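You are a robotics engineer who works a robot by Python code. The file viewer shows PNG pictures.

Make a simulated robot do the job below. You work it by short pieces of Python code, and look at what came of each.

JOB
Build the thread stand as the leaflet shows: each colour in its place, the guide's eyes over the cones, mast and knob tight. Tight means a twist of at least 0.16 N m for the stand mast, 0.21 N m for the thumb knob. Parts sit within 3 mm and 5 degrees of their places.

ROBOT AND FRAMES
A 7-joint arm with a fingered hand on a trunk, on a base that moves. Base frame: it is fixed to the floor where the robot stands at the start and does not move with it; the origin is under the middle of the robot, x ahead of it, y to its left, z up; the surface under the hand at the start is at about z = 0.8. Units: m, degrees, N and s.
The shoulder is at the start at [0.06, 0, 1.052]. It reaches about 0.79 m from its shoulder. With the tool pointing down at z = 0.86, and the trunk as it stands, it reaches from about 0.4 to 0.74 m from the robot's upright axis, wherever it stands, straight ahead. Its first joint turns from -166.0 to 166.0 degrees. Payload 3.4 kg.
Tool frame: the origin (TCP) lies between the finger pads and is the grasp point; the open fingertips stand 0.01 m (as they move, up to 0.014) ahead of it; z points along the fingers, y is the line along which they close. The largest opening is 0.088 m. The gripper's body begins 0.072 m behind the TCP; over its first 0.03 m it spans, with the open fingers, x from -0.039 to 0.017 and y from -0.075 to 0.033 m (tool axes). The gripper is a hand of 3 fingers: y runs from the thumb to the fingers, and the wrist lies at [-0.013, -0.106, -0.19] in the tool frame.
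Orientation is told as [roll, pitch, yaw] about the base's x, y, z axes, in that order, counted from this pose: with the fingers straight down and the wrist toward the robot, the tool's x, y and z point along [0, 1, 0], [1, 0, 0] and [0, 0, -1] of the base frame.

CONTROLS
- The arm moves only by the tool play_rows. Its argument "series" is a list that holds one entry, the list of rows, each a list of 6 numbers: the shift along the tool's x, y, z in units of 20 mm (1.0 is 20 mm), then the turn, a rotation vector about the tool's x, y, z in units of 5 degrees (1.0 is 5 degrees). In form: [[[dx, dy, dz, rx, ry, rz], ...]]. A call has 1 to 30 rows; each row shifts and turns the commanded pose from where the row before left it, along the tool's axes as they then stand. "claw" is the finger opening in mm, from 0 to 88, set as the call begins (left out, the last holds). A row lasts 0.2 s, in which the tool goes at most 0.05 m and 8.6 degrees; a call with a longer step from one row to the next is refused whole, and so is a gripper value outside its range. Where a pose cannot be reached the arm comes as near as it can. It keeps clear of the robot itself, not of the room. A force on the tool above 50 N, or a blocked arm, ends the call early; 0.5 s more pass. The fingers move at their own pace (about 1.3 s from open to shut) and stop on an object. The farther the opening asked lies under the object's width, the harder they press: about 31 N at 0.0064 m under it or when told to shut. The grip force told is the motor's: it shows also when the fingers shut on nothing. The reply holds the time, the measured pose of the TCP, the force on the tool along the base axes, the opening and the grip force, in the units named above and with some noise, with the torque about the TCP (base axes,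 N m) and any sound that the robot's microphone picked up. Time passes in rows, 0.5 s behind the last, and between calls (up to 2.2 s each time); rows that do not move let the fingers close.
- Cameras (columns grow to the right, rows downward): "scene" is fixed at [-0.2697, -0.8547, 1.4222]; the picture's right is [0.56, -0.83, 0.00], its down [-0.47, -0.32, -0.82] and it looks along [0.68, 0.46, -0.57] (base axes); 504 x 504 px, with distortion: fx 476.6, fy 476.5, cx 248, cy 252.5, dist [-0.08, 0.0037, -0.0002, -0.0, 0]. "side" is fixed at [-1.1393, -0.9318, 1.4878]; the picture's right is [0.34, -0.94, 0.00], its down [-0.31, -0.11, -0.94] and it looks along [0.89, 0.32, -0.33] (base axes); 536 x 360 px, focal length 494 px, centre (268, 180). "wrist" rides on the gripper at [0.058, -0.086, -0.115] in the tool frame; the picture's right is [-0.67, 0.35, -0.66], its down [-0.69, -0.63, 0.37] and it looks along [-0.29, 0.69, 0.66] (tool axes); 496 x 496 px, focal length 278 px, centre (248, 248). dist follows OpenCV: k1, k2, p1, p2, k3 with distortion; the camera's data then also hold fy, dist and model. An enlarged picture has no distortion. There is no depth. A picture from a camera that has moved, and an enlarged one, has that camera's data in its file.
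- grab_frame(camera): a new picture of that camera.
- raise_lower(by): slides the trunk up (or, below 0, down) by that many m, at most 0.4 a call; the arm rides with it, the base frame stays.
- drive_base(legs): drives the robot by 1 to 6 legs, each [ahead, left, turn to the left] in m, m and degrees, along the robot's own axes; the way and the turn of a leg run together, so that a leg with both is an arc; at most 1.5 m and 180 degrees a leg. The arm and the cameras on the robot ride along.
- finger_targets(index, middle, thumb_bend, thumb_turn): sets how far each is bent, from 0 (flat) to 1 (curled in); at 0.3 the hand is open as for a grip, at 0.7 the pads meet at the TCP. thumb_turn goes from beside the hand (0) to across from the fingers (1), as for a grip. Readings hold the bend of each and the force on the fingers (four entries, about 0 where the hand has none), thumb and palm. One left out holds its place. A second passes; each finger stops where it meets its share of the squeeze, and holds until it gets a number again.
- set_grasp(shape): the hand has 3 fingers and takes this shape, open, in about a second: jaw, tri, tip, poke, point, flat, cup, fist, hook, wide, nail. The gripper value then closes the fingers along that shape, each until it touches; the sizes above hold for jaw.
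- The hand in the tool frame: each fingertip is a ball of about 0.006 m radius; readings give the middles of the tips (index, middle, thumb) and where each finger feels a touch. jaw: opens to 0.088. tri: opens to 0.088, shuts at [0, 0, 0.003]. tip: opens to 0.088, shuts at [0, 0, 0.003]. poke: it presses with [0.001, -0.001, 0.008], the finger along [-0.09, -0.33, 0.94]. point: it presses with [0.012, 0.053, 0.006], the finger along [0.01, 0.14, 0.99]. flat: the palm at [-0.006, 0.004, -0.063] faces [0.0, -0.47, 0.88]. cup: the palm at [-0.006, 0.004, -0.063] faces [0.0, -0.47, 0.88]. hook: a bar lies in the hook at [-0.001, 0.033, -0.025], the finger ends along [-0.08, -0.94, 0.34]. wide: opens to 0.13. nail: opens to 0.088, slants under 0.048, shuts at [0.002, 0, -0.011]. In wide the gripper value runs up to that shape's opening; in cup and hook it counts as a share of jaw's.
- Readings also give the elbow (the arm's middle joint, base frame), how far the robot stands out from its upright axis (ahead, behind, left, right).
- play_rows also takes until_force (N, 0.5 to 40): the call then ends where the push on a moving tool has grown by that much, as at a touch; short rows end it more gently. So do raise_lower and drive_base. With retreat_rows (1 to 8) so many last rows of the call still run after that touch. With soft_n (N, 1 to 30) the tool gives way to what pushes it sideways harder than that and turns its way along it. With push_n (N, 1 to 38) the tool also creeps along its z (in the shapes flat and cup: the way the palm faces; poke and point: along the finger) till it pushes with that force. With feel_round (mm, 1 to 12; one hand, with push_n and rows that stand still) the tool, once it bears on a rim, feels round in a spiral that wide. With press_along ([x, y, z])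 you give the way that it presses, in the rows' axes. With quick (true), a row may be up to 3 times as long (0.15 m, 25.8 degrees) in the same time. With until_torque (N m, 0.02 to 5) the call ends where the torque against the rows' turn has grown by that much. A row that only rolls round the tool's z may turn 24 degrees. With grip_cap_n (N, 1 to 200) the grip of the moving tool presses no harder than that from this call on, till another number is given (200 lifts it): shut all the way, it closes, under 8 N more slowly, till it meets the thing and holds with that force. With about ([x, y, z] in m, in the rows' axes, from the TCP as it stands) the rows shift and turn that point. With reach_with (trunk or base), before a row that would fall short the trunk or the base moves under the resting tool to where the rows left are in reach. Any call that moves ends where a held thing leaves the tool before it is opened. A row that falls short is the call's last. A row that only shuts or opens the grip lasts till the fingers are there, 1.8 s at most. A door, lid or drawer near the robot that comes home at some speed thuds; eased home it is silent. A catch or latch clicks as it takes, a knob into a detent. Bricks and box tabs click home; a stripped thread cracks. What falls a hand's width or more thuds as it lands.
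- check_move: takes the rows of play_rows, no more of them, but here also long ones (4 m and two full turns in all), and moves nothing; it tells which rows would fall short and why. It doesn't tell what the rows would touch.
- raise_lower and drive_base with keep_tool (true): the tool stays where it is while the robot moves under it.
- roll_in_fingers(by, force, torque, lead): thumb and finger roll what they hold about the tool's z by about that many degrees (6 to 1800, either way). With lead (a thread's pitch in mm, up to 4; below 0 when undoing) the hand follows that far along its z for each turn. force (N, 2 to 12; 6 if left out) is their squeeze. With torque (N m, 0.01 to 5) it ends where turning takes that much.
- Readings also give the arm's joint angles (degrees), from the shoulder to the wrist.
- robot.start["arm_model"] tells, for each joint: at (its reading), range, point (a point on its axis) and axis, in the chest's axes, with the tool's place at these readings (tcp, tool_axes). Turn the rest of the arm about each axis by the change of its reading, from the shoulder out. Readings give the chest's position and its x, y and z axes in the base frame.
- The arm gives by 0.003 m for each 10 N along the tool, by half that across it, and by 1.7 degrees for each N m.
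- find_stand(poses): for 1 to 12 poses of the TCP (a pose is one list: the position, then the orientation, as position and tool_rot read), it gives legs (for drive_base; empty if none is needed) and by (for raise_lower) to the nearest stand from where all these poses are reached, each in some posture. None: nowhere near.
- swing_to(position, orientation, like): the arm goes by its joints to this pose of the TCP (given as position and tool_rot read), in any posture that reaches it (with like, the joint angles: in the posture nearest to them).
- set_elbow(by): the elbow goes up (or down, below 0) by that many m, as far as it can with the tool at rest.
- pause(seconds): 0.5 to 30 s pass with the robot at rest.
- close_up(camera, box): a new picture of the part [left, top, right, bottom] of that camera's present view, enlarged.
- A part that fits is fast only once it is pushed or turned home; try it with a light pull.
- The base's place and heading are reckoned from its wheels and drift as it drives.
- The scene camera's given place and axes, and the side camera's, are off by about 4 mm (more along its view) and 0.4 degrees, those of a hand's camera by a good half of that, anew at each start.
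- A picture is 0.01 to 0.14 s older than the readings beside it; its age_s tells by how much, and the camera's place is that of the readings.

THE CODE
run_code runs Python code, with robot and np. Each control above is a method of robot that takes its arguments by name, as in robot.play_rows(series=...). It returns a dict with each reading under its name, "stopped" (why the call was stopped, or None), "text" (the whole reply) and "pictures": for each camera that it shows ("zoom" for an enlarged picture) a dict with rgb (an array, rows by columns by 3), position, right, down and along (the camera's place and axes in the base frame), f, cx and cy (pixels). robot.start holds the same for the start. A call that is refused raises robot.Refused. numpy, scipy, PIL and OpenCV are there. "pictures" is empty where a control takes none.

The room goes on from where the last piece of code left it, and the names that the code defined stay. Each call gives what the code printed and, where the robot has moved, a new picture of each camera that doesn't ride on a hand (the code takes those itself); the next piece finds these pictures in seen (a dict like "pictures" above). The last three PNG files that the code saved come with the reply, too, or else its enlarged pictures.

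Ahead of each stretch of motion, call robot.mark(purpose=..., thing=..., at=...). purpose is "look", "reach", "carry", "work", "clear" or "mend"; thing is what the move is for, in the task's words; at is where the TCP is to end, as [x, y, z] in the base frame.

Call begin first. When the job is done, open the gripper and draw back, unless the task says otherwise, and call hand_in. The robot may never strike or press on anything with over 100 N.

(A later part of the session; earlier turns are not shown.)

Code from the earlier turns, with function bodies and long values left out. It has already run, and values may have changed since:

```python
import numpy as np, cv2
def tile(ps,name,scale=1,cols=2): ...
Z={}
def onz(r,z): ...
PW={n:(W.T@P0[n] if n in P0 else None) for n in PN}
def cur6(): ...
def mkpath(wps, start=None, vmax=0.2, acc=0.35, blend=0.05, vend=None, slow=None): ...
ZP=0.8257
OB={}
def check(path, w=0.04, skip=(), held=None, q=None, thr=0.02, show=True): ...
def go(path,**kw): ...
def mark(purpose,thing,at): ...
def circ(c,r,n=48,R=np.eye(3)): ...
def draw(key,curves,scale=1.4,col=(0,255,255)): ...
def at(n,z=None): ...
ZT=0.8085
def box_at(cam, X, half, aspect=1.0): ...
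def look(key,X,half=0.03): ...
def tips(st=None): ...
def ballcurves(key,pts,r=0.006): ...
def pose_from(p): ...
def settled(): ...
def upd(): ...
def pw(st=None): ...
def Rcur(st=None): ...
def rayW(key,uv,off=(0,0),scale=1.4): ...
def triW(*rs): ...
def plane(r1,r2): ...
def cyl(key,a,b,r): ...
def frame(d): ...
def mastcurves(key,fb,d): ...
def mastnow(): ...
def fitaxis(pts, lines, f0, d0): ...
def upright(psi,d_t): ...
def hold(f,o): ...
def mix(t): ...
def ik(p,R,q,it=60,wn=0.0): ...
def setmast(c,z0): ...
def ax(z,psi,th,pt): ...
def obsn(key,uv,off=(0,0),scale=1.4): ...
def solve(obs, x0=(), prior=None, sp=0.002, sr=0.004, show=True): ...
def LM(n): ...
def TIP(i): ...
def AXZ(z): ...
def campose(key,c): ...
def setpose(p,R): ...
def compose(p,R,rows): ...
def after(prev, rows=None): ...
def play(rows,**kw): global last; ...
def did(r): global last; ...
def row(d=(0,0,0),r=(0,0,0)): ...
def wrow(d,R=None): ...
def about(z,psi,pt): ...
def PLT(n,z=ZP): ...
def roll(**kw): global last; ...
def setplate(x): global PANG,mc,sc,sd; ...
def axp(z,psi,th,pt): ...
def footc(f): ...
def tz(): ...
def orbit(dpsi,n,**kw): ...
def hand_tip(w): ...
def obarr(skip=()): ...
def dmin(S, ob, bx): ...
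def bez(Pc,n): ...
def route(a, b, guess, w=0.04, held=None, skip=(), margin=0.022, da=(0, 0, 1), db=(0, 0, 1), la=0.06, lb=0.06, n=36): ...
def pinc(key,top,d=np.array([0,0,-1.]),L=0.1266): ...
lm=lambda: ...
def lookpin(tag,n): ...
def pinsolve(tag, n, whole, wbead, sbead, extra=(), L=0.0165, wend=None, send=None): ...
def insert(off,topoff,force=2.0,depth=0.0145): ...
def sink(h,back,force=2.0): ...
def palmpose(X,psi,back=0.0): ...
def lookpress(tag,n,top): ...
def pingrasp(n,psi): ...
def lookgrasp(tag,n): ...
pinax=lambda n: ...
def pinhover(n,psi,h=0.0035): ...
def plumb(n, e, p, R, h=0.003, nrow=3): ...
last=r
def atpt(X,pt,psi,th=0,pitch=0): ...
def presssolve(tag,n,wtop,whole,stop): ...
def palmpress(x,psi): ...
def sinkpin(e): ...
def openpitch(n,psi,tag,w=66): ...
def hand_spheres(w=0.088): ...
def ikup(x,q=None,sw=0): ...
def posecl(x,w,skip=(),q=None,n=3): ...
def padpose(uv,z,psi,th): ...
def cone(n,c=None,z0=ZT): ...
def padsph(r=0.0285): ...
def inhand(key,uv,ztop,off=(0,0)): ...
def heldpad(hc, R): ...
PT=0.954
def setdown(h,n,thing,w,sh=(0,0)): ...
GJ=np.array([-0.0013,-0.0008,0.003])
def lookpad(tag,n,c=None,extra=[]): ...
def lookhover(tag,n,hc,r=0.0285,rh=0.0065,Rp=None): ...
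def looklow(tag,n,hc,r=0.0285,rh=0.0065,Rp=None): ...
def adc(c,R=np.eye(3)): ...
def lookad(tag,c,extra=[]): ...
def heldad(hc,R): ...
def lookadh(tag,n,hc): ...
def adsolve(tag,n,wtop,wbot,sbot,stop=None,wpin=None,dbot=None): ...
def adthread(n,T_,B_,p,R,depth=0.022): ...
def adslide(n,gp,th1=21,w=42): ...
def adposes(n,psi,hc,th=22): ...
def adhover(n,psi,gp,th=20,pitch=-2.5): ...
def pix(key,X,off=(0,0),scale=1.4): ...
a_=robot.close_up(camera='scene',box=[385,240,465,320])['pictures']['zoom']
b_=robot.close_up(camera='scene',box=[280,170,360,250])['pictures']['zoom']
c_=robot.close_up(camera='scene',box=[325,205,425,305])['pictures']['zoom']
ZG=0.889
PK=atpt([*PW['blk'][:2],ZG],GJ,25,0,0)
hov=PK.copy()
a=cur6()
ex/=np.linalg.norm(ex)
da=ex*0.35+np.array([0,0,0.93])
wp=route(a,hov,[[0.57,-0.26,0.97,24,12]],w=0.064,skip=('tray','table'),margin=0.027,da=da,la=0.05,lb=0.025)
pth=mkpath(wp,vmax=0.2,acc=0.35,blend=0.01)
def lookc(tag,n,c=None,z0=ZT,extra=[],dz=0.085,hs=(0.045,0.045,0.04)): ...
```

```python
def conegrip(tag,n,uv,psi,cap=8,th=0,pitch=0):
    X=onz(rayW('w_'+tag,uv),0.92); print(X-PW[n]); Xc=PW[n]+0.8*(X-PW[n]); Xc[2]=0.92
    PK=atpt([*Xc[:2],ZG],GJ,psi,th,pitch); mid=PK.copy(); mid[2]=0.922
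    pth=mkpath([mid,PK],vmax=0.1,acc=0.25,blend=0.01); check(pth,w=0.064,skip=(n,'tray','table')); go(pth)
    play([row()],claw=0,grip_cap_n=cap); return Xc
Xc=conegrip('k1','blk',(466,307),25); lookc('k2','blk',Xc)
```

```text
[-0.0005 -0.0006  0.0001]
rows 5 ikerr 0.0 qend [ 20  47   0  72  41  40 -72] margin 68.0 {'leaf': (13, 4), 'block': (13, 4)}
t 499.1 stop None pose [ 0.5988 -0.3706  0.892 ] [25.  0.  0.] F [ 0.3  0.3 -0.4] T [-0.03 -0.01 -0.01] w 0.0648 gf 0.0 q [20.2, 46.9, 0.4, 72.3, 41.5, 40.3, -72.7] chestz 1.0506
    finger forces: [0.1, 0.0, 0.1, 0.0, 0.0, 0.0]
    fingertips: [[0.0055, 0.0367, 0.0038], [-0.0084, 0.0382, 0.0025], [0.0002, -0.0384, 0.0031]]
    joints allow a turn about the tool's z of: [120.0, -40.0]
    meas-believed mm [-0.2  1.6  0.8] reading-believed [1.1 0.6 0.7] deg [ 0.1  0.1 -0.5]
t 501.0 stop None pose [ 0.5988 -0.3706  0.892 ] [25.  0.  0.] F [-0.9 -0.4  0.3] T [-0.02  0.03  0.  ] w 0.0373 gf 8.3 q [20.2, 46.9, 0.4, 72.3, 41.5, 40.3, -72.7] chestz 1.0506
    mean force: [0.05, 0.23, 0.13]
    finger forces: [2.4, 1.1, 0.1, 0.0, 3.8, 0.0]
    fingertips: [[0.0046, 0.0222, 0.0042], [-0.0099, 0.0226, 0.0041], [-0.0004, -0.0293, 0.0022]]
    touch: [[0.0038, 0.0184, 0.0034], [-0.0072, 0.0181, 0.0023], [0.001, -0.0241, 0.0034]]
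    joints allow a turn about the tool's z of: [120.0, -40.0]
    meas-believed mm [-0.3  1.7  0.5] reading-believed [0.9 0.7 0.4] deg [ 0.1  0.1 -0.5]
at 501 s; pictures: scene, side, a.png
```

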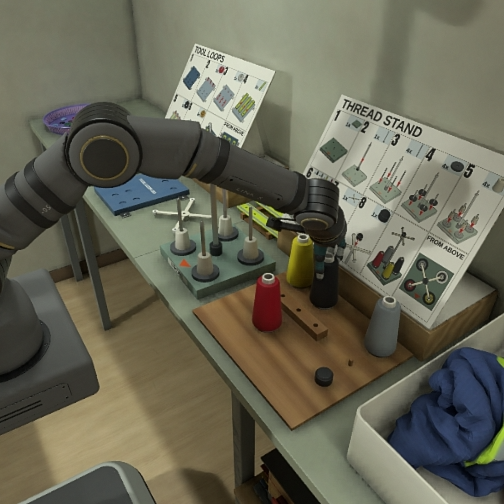

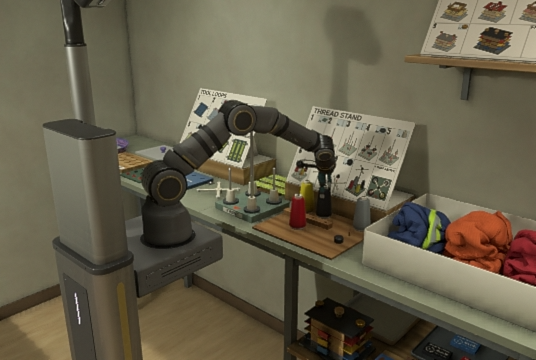

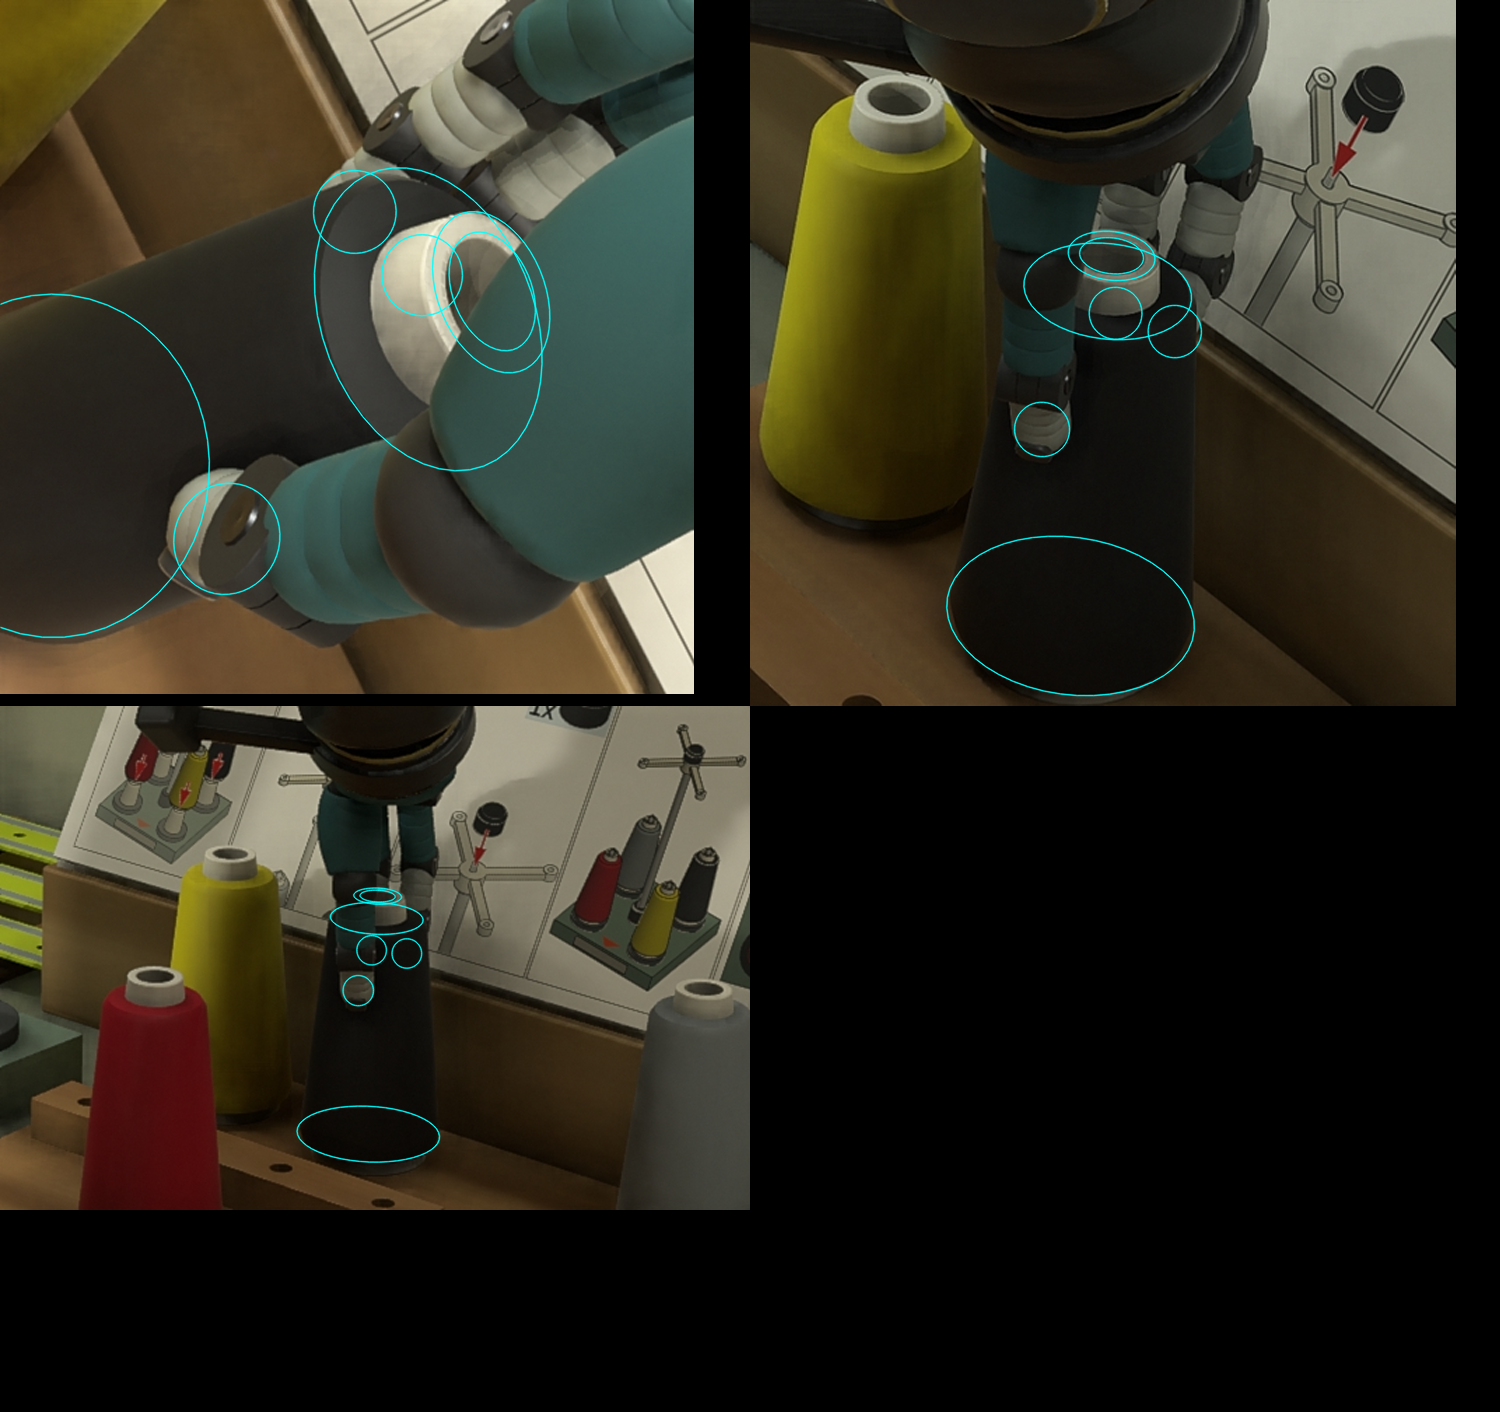

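```python
def heldcone(hc,R):
    c=R@hc; out=[[*(c+[0,0,-h]),r] for h,r in((0.02,0.02),(0.04,0.0225),(0.06,0.0245),(0.08,0.0265))]
    out+=[[*(c+[0.02*np.cos(a),0.02*np.sin(a),-0.103]),0.009] for a in np.linspace(0,2*np.pi,10,endpoint=False)]
    return np.array(out)
hc=Rcur().T@(Xc-pw()); print(hc); OB.pop('blk',None)
def chover(n,psi,th=0,pitch=0,gap=0.008): return atpt([*PW[n][:2],PT+gap+0.1115],hc,psi,th,pitch)
a=cur6(); H=chover('BR',36)
wp=[[a[0]-0.012,a[1],1.045,26,0,0],[H[0]+0.004,H[1]-0.015,H[2]+0.022,35,0,0],H]
pth=mkpath(wp,vmax=0.2,acc=0.28,blend=[0.06,0.03],slow=(0.01,0.05)); check(pth,w=0.04,held=heldcone(hc,Rcur()),skip=('tray','table'),thr=0.035); print(np.round(pth,3))
lo=H.copy(); lo[2]=ZP+0.008+0.0835
for psi in (20,30,36,45,55):
    x=atpt([*PW['BR'][:2],ZP+0.008+0.1115],hc,psi,0,0); q,c=ikup(x); print(psi,posecl(x,0.056,skip=('adBR','pBR','padBR'),q=q),np.round(q))
```

```text
[-0.0013 -0.0008 -0.028 ]
rows 14 ikerr 0.0 qend [  2  20   1  85  29  47 -51] margin 58.0 {'H:pBR': (13, 13), 'H:block': (18, 0), 'H:yel': (20, 0), 'block': (21, 0), 'leaf': (22, 0), 'H:leaf': (24, 2), 'H:holder': (28, 1), 'yel': (34, 0)}
[[ 0.599 -0.371  0.892 25.     0.     0.   ]
 [ 0.598 -0.371  0.897 25.033  0.     0.   ]
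 [ 0.597 -0.371  0.912 25.132  0.     0.   ]
 [ 0.595 -0.371  0.937 25.297  0.     0.   ]
 [ 0.592 -0.371  0.972 25.525  0.     0.   ]
 [ 0.59  -0.369  1.005 25.836  0.     0.   ]
 [ 0.586 -0.359  1.029 26.516  0.     0.   ]
 [ 0.58  -0.34   1.045 27.604  0.     0.   ]
 [ 0.574 -0.313  1.053 29.098  0.     0.   ]
 [ 0.567 -0.278  1.057 30.975  0.     0.   ]
 [ 0.559 -0.242  1.062 32.857  0.     0.   ]
 [ 0.553 -0.215  1.064 34.367  0.     0.   ]
 [ 0.549 -0.197  1.057 35.364  0.     0.   ]
 [ 0.547 -0.19   1.05  35.816  0.     0.   ]
 [ 0.546 -0.187  1.045 36.     0.     0.   ]]
20 [('mast', 36), ('mcol', 43), ('mtop', 51)] [ -3.  27.  -0. 101.  32.  20. -45.]
30 [('mast', 46), ('mcol', 53), ('mtop', 61)] [ -1.  28.  -0.  98.  42.  26. -63.]
36 [('mast', 49), ('mcol', 58), ('pFR', 65)] [  1.  30.  -0.  96.  44.  31. -71.]
45 [('mast', 54), ('mcol', 64), ('pBL', 65)] [  2.  32.  -0.  92.  46.  38. -80.]
55 [('mast', 53), ('pBL', 60), ('mcol', 71)] [  3.  35.  -0.  87.  45.  46. -87.]
at 501 s; pictures: none, as the robot has not moved
```

```python
H=chover('BR',30)
wp=[[a[0]-0.012,a[1],1.047,25.5,0,0],[H[0]+0.003,H[1]-0.012,H[2]+0.022,29.5,0,0],H]
pth=mkpath(wp,vmax=0.18,acc=0.22,blend=[0.06,0.03],slow=(0.01,0.05))
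mark('carry','black cone',[*PW['BR'][:2],0.917]); go(pth,claw=0,grip_cap_n=10)
def lookch(tag,n):
    c=pw()+Rcur()@hc; top=np.r_[PW[n][:2],PT]
    lookc(tag,n,c,c[2]-0.1115,extra=pinc('s_'+tag,top,np.array([0,0,-1.])) if 's_'+tag in Z else [circ(top,0.0035),np.array([top,top-[0,0,0.08]])],dz=0.04,hs=(0.055,0.05,0.045))
lookch('k3','BR')
```

```text
t 504.5 stop None pose [ 0.5464 -0.1874  1.0455] [30.  0.  0.] F [-0.3  0.1 -0.6] T [-0.01 -0.03 -0.02] w 0.0349 gf 10.0 q [-0.5, 18.4, 0.1, 87.2, 25.7, 43.9, -43.3] chestz 1.0506
    finger forces: [6.5, 3.1, 0.0, 0.0, 9.4, 0.1]
    fingertips: [[0.0047, 0.022, 0.0037], [-0.0094, 0.0215, 0.0033], [0.0011, -0.029, 0.0025]]
    touch: [[0.0038, 0.0173, 0.0039], [-0.0083, 0.0177, 0.0043], [0.0019, -0.0239, 0.0025]]
    joints allow a turn about the tool's z of: [130.0, -70.0]
    meas-believed mm [-0.8  0.2  1.3] reading-believed [-1.4  2.4  1.6] deg [ 0.1  0.2 -0.3]
at 504 s; pictures: scene, side, a.png
```

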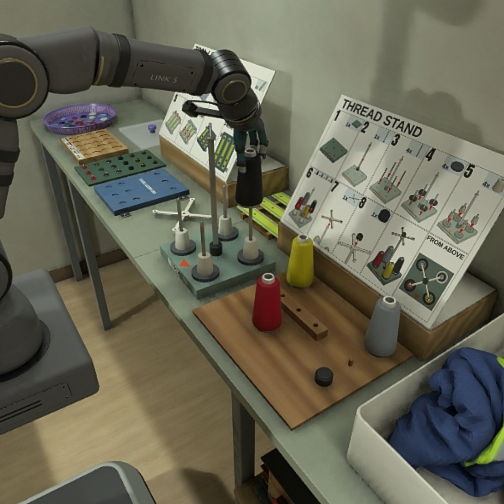

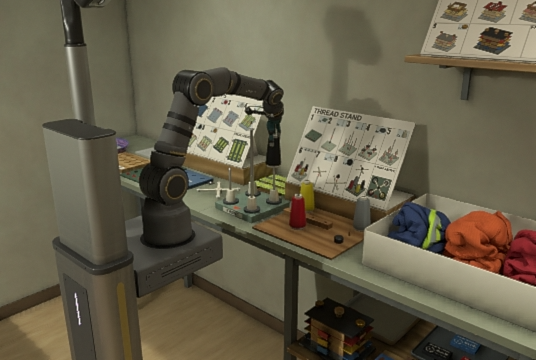

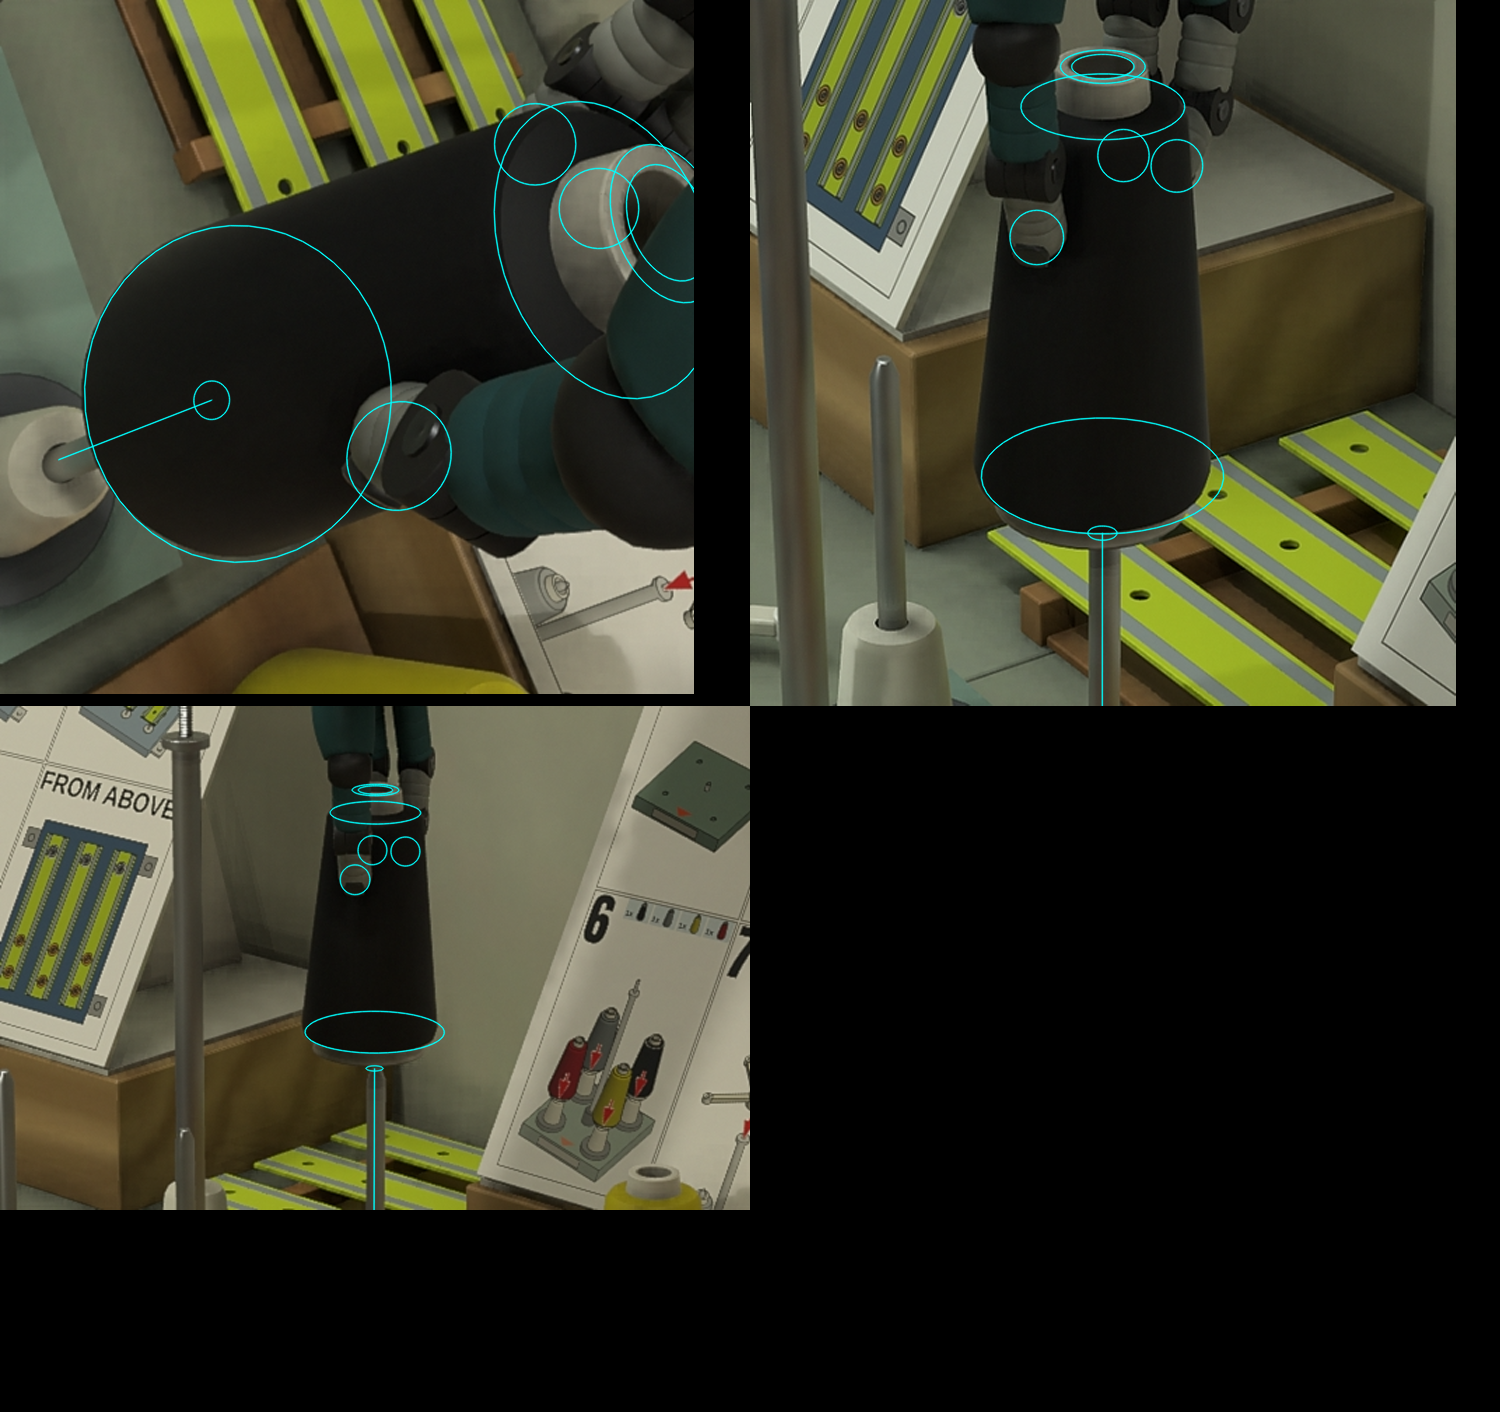

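```python
def conedown(n,dth=0,dpitch=0,sh=(0,0)):
    a=cur6(); c=pw()+Rcur()@hc; xy=np.array(PW[n][:2])+sh; an=(a[3],a[4]+dth,a[5]+dpitch)
    p1=atpt([*xy,c[2]-0.025],hc,*an); p2=atpt([*xy,0.885+0.1115],hc,*an); p3=atpt([*xy,0.848+0.1115],hc,*an)
    pth=mkpath([p1,p2,p3],vmax=0.085,acc=0.2,blend=0.01,slow=(0.035,0.04)); go(pth)
    if np.linalg.norm(last['ft_force'])<4:
        z0=pw()[2]; play([wrow([0,0,-0.004])]*2+[wrow([0,0,-0.002])]*5,until_force=4); print('down',round((z0-pw()[2])*1000,1),'top z',(pw()+Rcur()@hc)[2])
conedown('BR',dth=-1.4,sh=(0.0003,-0.0005))
lookc('k4','BR',PW['BR'],ZP+0.008,dz=0.055,hs=(0.055,0.05,0.045))
```

```text
t 507.0 stop None pose [ 0.547  -0.1885  0.9315] [30.  -1.4 -0. ] F [-0.3  0.3 -0.3] T [ 0.03  0.01 -0.01] w 0.0347 gf 10.0 q [1.4, 26.0, 3.0, 98.3, 36.3, 26.0, -58.6] chestz 1.0503
    finger forces: [6.4, 3.4, 0.1, 0.1, 9.3, 0.0]
    fingertips: [[0.0047, 0.022, 0.0037], [-0.0094, 0.0215, 0.0033], [0.0011, -0.029, 0.0025]]
    touch: [[0.0041, 0.0181, 0.0044], [-0.0079, 0.0178, 0.0042], [0.0009, -0.025, 0.0029]]
    joints allow a turn about the tool's z of: [140.0, -80.0]
    meas-believed mm [-0.4  1.7  2.1] reading-believed [-0.3  2.3  1.8] deg [ 0.1 -0.1 -0.6]
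t 509.2 stop stopped in row 7: the force on the tool changed by as much as was asked; the commanded pose now lies on the row's line, as far along as the tool got pose [ 0.5474 -0.1892  0.9163] [29.9 -1.4 -0. ] F [ 0.8  0.3 -0.6] T [ 0.   -0.03  0.02] w 0.0353 gf 9.7 q [2.8, 27.7, 4.6, 98.9, 37.8, 23.9, -61.0] chestz 1.0503
    finger forces: [6.7, 3.4, 0.0, 0.0, 9.4, 0.0]
    fingertips: [[0.0047, 0.022, 0.0037], [-0.0094, 0.0215, 0.0033], [-0.0002, -0.0279, 0.0019]]
    touch: [[0.0039, 0.0178, 0.0033], [-0.0086, 0.0177, 0.0044], [0.0009, -0.0241, 0.003]]
    joints allow a turn about the tool's z of: [140.0, -90.0]
    stopped in row 7: the force on the tool changed by as much as was asked; the commanded pose now lies on the row's line, as far along as the tool got
    meas-believed mm [-0.4  1.7  2.1] reading-believed [0.4 2.6 2.8] deg [ 0.1 -0.1 -0.6]
down 15.2 top z 0.9443368267488268
at 509 s; pictures: scene, side, a.png
```

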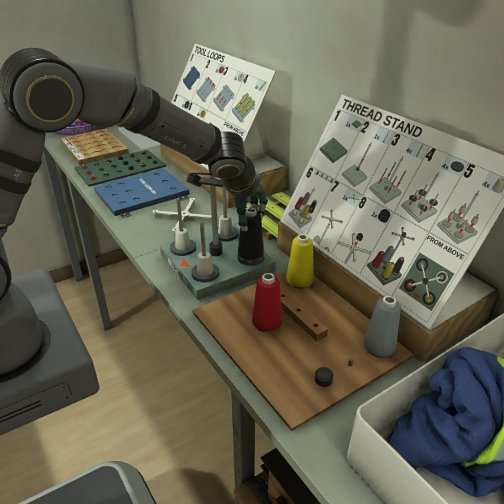

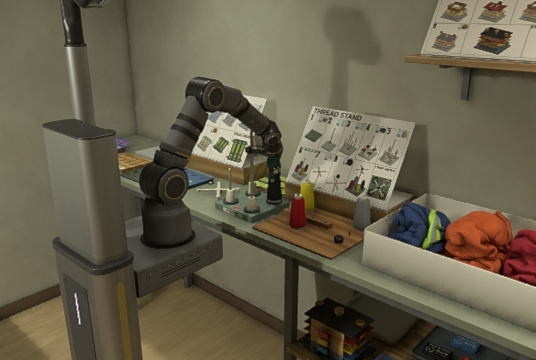

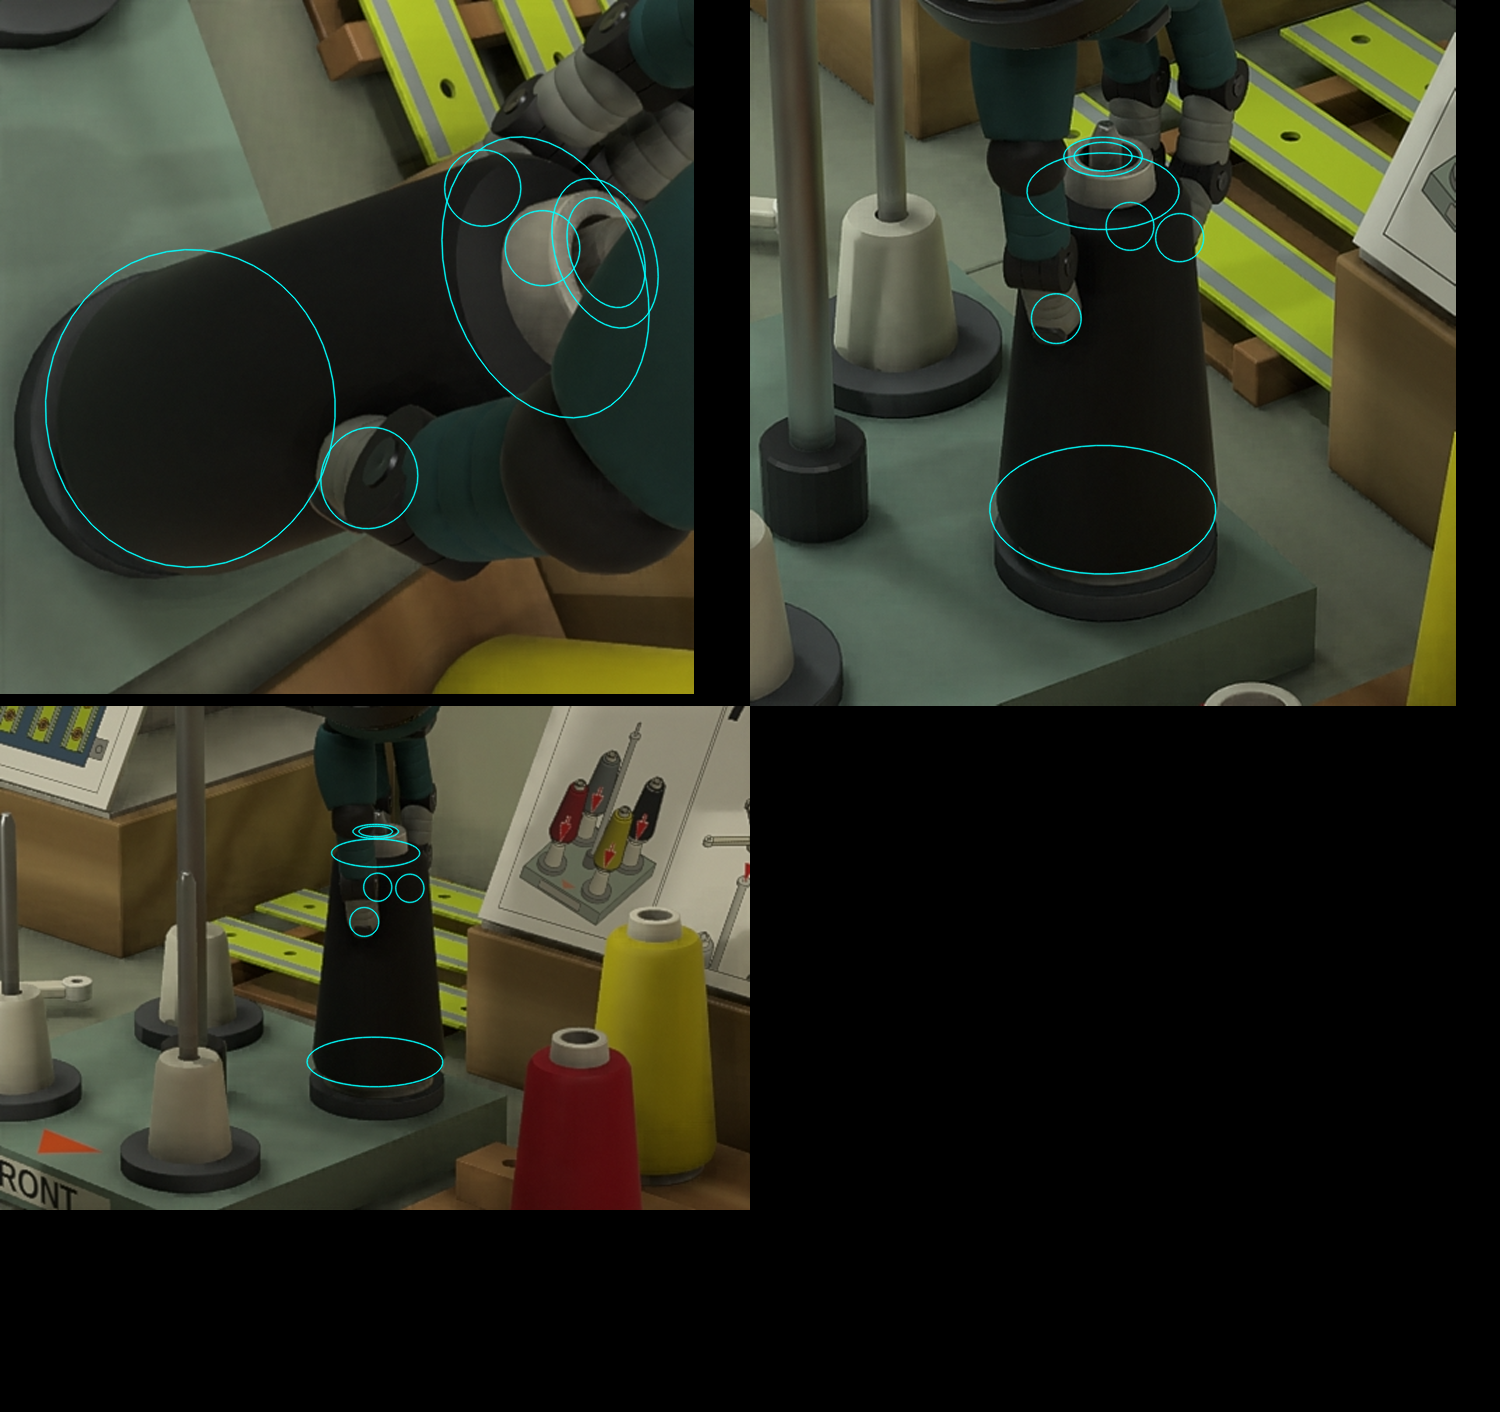

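```python
def placed(n,key): OB[key]=(*PW[n][:2],ZP+0.016,ZP+0.11,0.029,0.02); OB[key+'t']=(*PW[n][:2],ZP+0.11,ZP+0.12,0.011,0.0095)
print(OB['red'])
placed('BR','cBR')
PK=atpt([*PW['gry'][:2],ZG],GJ,-25,0,0); hov=PK.copy(); hov[2]=0.937
a=cur6()
wp=[[a[0],a[1]-0.002,0.995,29,0,0],[hov[0]-0.004,hov[1]+0.015,0.975,-22,0,0],hov]
pth=mkpath(wp,vmax=0.25,acc=0.38,blend=[0.045,0.04]); check(pth,w=0.064,skip=('tray','table'),thr=0.035); print(np.round(pth,3))
```

```text
(np.float64(0.4691997200519723), np.float64(-0.36265082854793407), 0.8085, 0.92, 0.029, 0.0185)
rows 15 ikerr 0.0 qend [ 14  50 -24  63  30  35 -18] margin 49.0 {'cBR': (4, 0), 'cBRt': (13, 0), 'pBR': (15, 0), 'gry': (17, 14), 'leaf': (33, 14)}
[[  0.547  -0.189   0.916  29.947  -1.397  -0.027]
 [  0.547  -0.189   0.923  29.862  -1.271  -0.024]
 [  0.547  -0.19    0.945  29.606  -0.893  -0.017]
 [  0.548  -0.194   0.974  28.692  -0.374  -0.007]
 [  0.55   -0.208   0.99   26.277  -0.071  -0.001]
 [  0.554  -0.233   0.992  22.244   0.      0.   ]
 [  0.56   -0.268   0.99   16.557   0.      0.   ]
 [  0.565  -0.305   0.988  10.519   0.      0.   ]
 [  0.571  -0.343   0.985   4.481   0.      0.   ]
 [  0.577  -0.38    0.983  -1.557   0.      0.   ]
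 [  0.583  -0.418   0.981  -7.595   0.      0.   ]
 [  0.589  -0.455   0.978 -13.633   0.      0.   ]
 [  0.594  -0.488   0.975 -18.999   0.      0.   ]
 [  0.598  -0.51    0.96  -22.751   0.      0.   ]
 [  0.6    -0.519   0.943 -24.51    0.      0.   ]
 [  0.601  -0.522   0.937 -25.      0.      0.   ]]
at 509 s; pictures: none, as the robot has not moved
```

```python
mark('clear','black cone',pw()); play([row()],claw=64)
mark('reach','grey cone',PK); go(pth); lookc('g1','gry')
```

```text
t 510.6 stop None pose [ 0.5474 -0.1892  0.9163] [29.9 -1.4 -0. ] F [ 0.5 -0.8 -0.4] T [ 0.01 -0.01  0.03] w 0.0634 gf 0.0 q [2.7, 27.8, 4.6, 98.9, 37.8, 23.8, -60.9] chestz 1.0503
    mean force: [0.05, -0.05, 0.07]
    finger forces: [0.0, 0.0, 0.1, 0.0, 0.0, 0.1]
    fingertips: [[0.005, 0.0378, 0.0029], [-0.0105, 0.0375, 0.0025], [0.0002, -0.0387, 0.002]]
    joints allow a turn about the tool's z of: [140.0, -90.0]
    meas-believed mm [0.1 2.8 1. ] reading-believed [-0.4  1.7  1.3] deg [-0.1 -0.1 -0.6]
t 514.1 stop None pose [ 0.6009 -0.5216  0.937 ] [-25.   0.   0.] F [-1.1 -0.1  0.1] T [-0.04  0.01 -0.02] w 0.0634 gf 0.2 q [14.8, 48.9, -21.4, 63.1, 28.6, 34.7, -17.6] chestz 1.0504
    finger forces: [0.0, 0.0, 0.1, 0.0, 0.0, 0.0]
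    fingertips: [[0.0045, 0.0384, 0.0033], [-0.0105, 0.0375, 0.0025], [0.0002, -0.0387, 0.002]]
    joints allow a turn about the tool's z of: [60.0, -40.0]
    meas-believed mm [-0.5  1.8 -0.3] reading-believed [-0.4  2.5 -0.2] deg [ 0.4  0.5 -0.2]
at 514 s; pictures: scene, side, a.png
```

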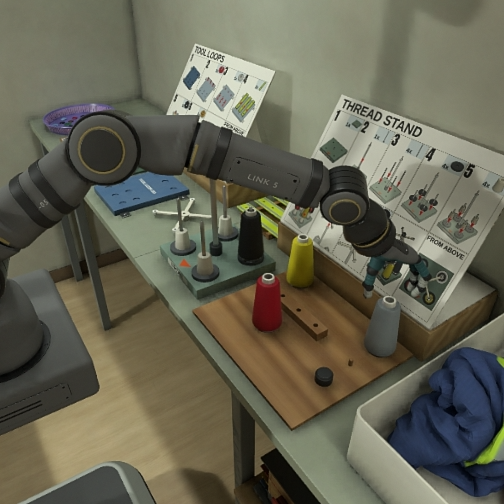

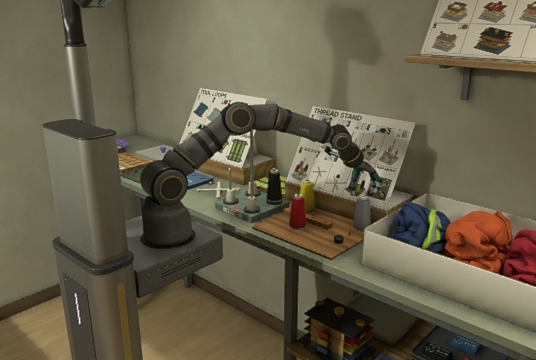

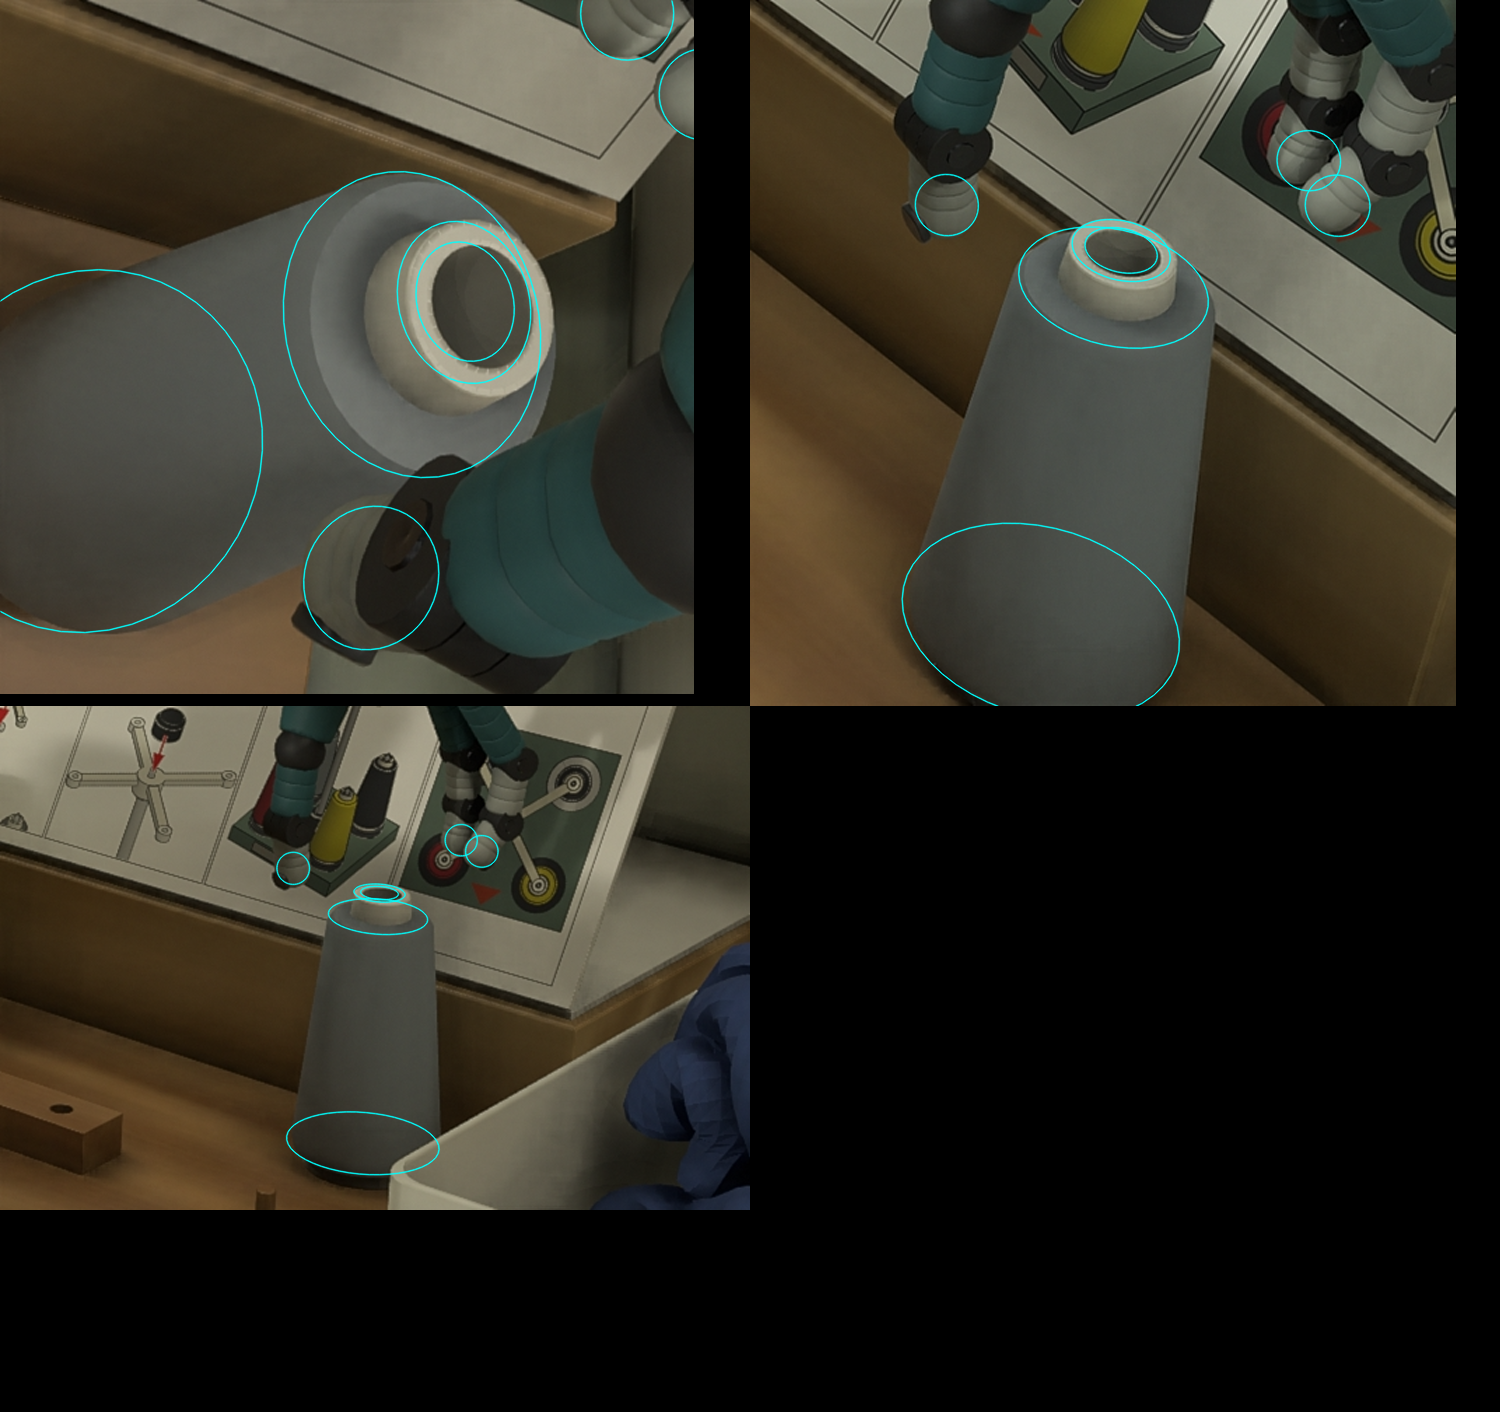

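```python
Xc=conegrip('g1','gry',(480,305),-25,cap=10); lookc('g2','gry',Xc)
hc=Rcur().T@(Xc-pw()); print(hc); OB.pop('gry',None)
for psi in (-30,-40,-50,-60,-70):
    x=atpt([*PW['BL'][:2],ZP+0.008+0.1115],hc,psi,0,0); q,c=ikup(x); print(psi,posecl(x,0.06,skip=('adBL','pBL','padBL'),q=q),np.round(q))
a=cur6(); H=chover('BL',-45)
wp=[[0.585,-0.5,1.06,-24,0,0],[0.583,-0.2,1.1,-28,0,0],[0.575,-0.09,1.1,-42,0,0],[H[0],H[1],H[2]+0.02,-45,0,0],H]
pth=mkpath(wp,vmax=0.22,acc=0.24,blend=[0.09,0.05,0.03,0.015],slow=(0.01,0.05)); check(pth,w=0.04,held=heldcone(hc,Rcur()),skip=('tray','table'),thr=0.045); print(np.round(pth,3))
```

```text
[-0.     -0.002   0.0001]
rows 5 ikerr 0.0 qend [ 16  53 -20  65  30  29 -19] margin 61.0 {'leaf': (13, 4), 'block': (13, 4)}
t 515.6 stop None pose [ 0.6009 -0.5232  0.892 ] [-25.   0.   0.] F [ 1.1  0.3 -0.1] T [ 0.02  0.06 -0.02] w 0.0634 gf 0.1 q [16.2, 52.6, -18.6, 64.8, 30.0, 28.9, -20.0] chestz 1.0503
    finger forces: [0.0, 0.0, 0.0, 0.0, 0.1, 0.0]
    fingertips: [[0.0045, 0.0384, 0.0033], [-0.0105, 0.0375, 0.0025], [0.0002, -0.0387, 0.002]]
    joints allow a turn about the tool's z of: [60.0, -50.0]
    meas-believed mm [ 0.1  0.5 -0.6] reading-believed [-0.4  2.1  0.2] deg [ 0.4  0.4 -0.2]
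t 517.6 stop None pose [ 0.6009 -0.5232  0.892 ] [-25.   0.   0.] F [-0.4  0.3  0. ] T [-0.04 -0.01  0.  ] w 0.0351 gf 10.1 q [16.2, 52.6, -18.6, 64.8, 30.0, 28.9, -19.9] chestz 1.0503
    mean force: [0.19, -0.04, 0.22]
    finger forces: [5.6, 3.9, 0.0, 0.1, 9.5, 0.0]
    fingertips: [[0.0048, 0.0218, 0.0033], [-0.0102, 0.0233, 0.0035], [0.001, -0.0256, 0.0023]]
    touch: [[0.0038, 0.0194, 0.004], [-0.0088, 0.019, 0.003], [-0.0001, -0.0219, 0.0021]]
    joints allow a turn about the tool's z of: [60.0, -50.0]
    meas-believed mm [ 0.2  0.8 -0.2] reading-believed [-0.3  2.4  0.6] deg [ 0.4  0.4 -0.2]
[-0.0013 -0.0008 -0.028 ]
-30 [('mast', 20), ('mcol', 31), ('mtop', 39)] [-28.  37.  -0.  83. -44.  47.  85.]
-40 [('mast', 29), ('mcol', 41), ('mtop', 49)] [-29.  41.  -0.  78. -43.  55.  92.]
-50 [('mast', 37), ('cBR', 44), ('mcol', 49)] [-30.  45.  -0.  71. -41.  64.  99.]
-60 [('mast', 39), ('cBR', 40), ('cBRt', 48)] [-30.  49.  -0.  63. -39.  72. 104.]
-70 [('mast', 37), ('cBR', 38), ('cBRt', 47)] [-30.  55.  -0.  53. -37.  81. 109.]
rows 21 ikerr 0.0 qend [-53  42 -44  61  -6  70  68] margin 38.0 {'H:pBL': (13, 20), 'H:block': (17, 0), 'block': (20, 0), 'leaf': (22, 0), 'H:leaf': (24, 2), 'H:peg': (36, 1), 'mcol': (43, 20), 'H:mast': (43, 20), 'mtop': (44, 20)}
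[[  0.601  -0.523   0.892 -25.      0.      0.   ]
 [  0.6    -0.523   0.897 -24.972   0.      0.   ]
 [  0.599  -0.521   0.911 -24.888   0.      0.   ]
 [  0.597  -0.517   0.934 -24.749   0.      0.   ]
 [  0.594  -0.513   0.967 -24.553   0.      0.   ]
 [  0.59   -0.503   1.006 -24.381   0.      0.   ]
 [  0.587  -0.486   1.035 -24.399   0.      0.   ]
 [  0.586  -0.462   1.055 -24.589   0.      0.   ]
 [  0.585  -0.427   1.069 -24.983   0.      0.   ]
 [  0.584  -0.384   1.075 -25.548   0.      0.   ]
 [  0.584  -0.341   1.081 -26.126   0.      0.   ]
 [  0.584  -0.297   1.087 -26.704   0.      0.   ]
 [  0.583  -0.254   1.093 -27.281   0.      0.   ]
 [  0.583  -0.211   1.098 -28.632   0.      0.   ]
 [  0.581  -0.17    1.1   -31.88    0.      0.   ]
 [  0.578  -0.136   1.1   -36.197   0.      0.   ]
 [  0.576  -0.109   1.1   -39.623   0.      0.   ]
 [  0.571  -0.092   1.093 -42.105   0.      0.   ]
 [  0.56   -0.083   1.078 -43.895   0.      0.   ]
 [  0.553  -0.08    1.061 -44.858   0.      0.   ]
 [  0.551  -0.079   1.05  -45.      0.      0.   ]
 [  0.551  -0.079   1.045 -45.      0.      0.   ]]
at 518 s; pictures: scene, side, a.png
```

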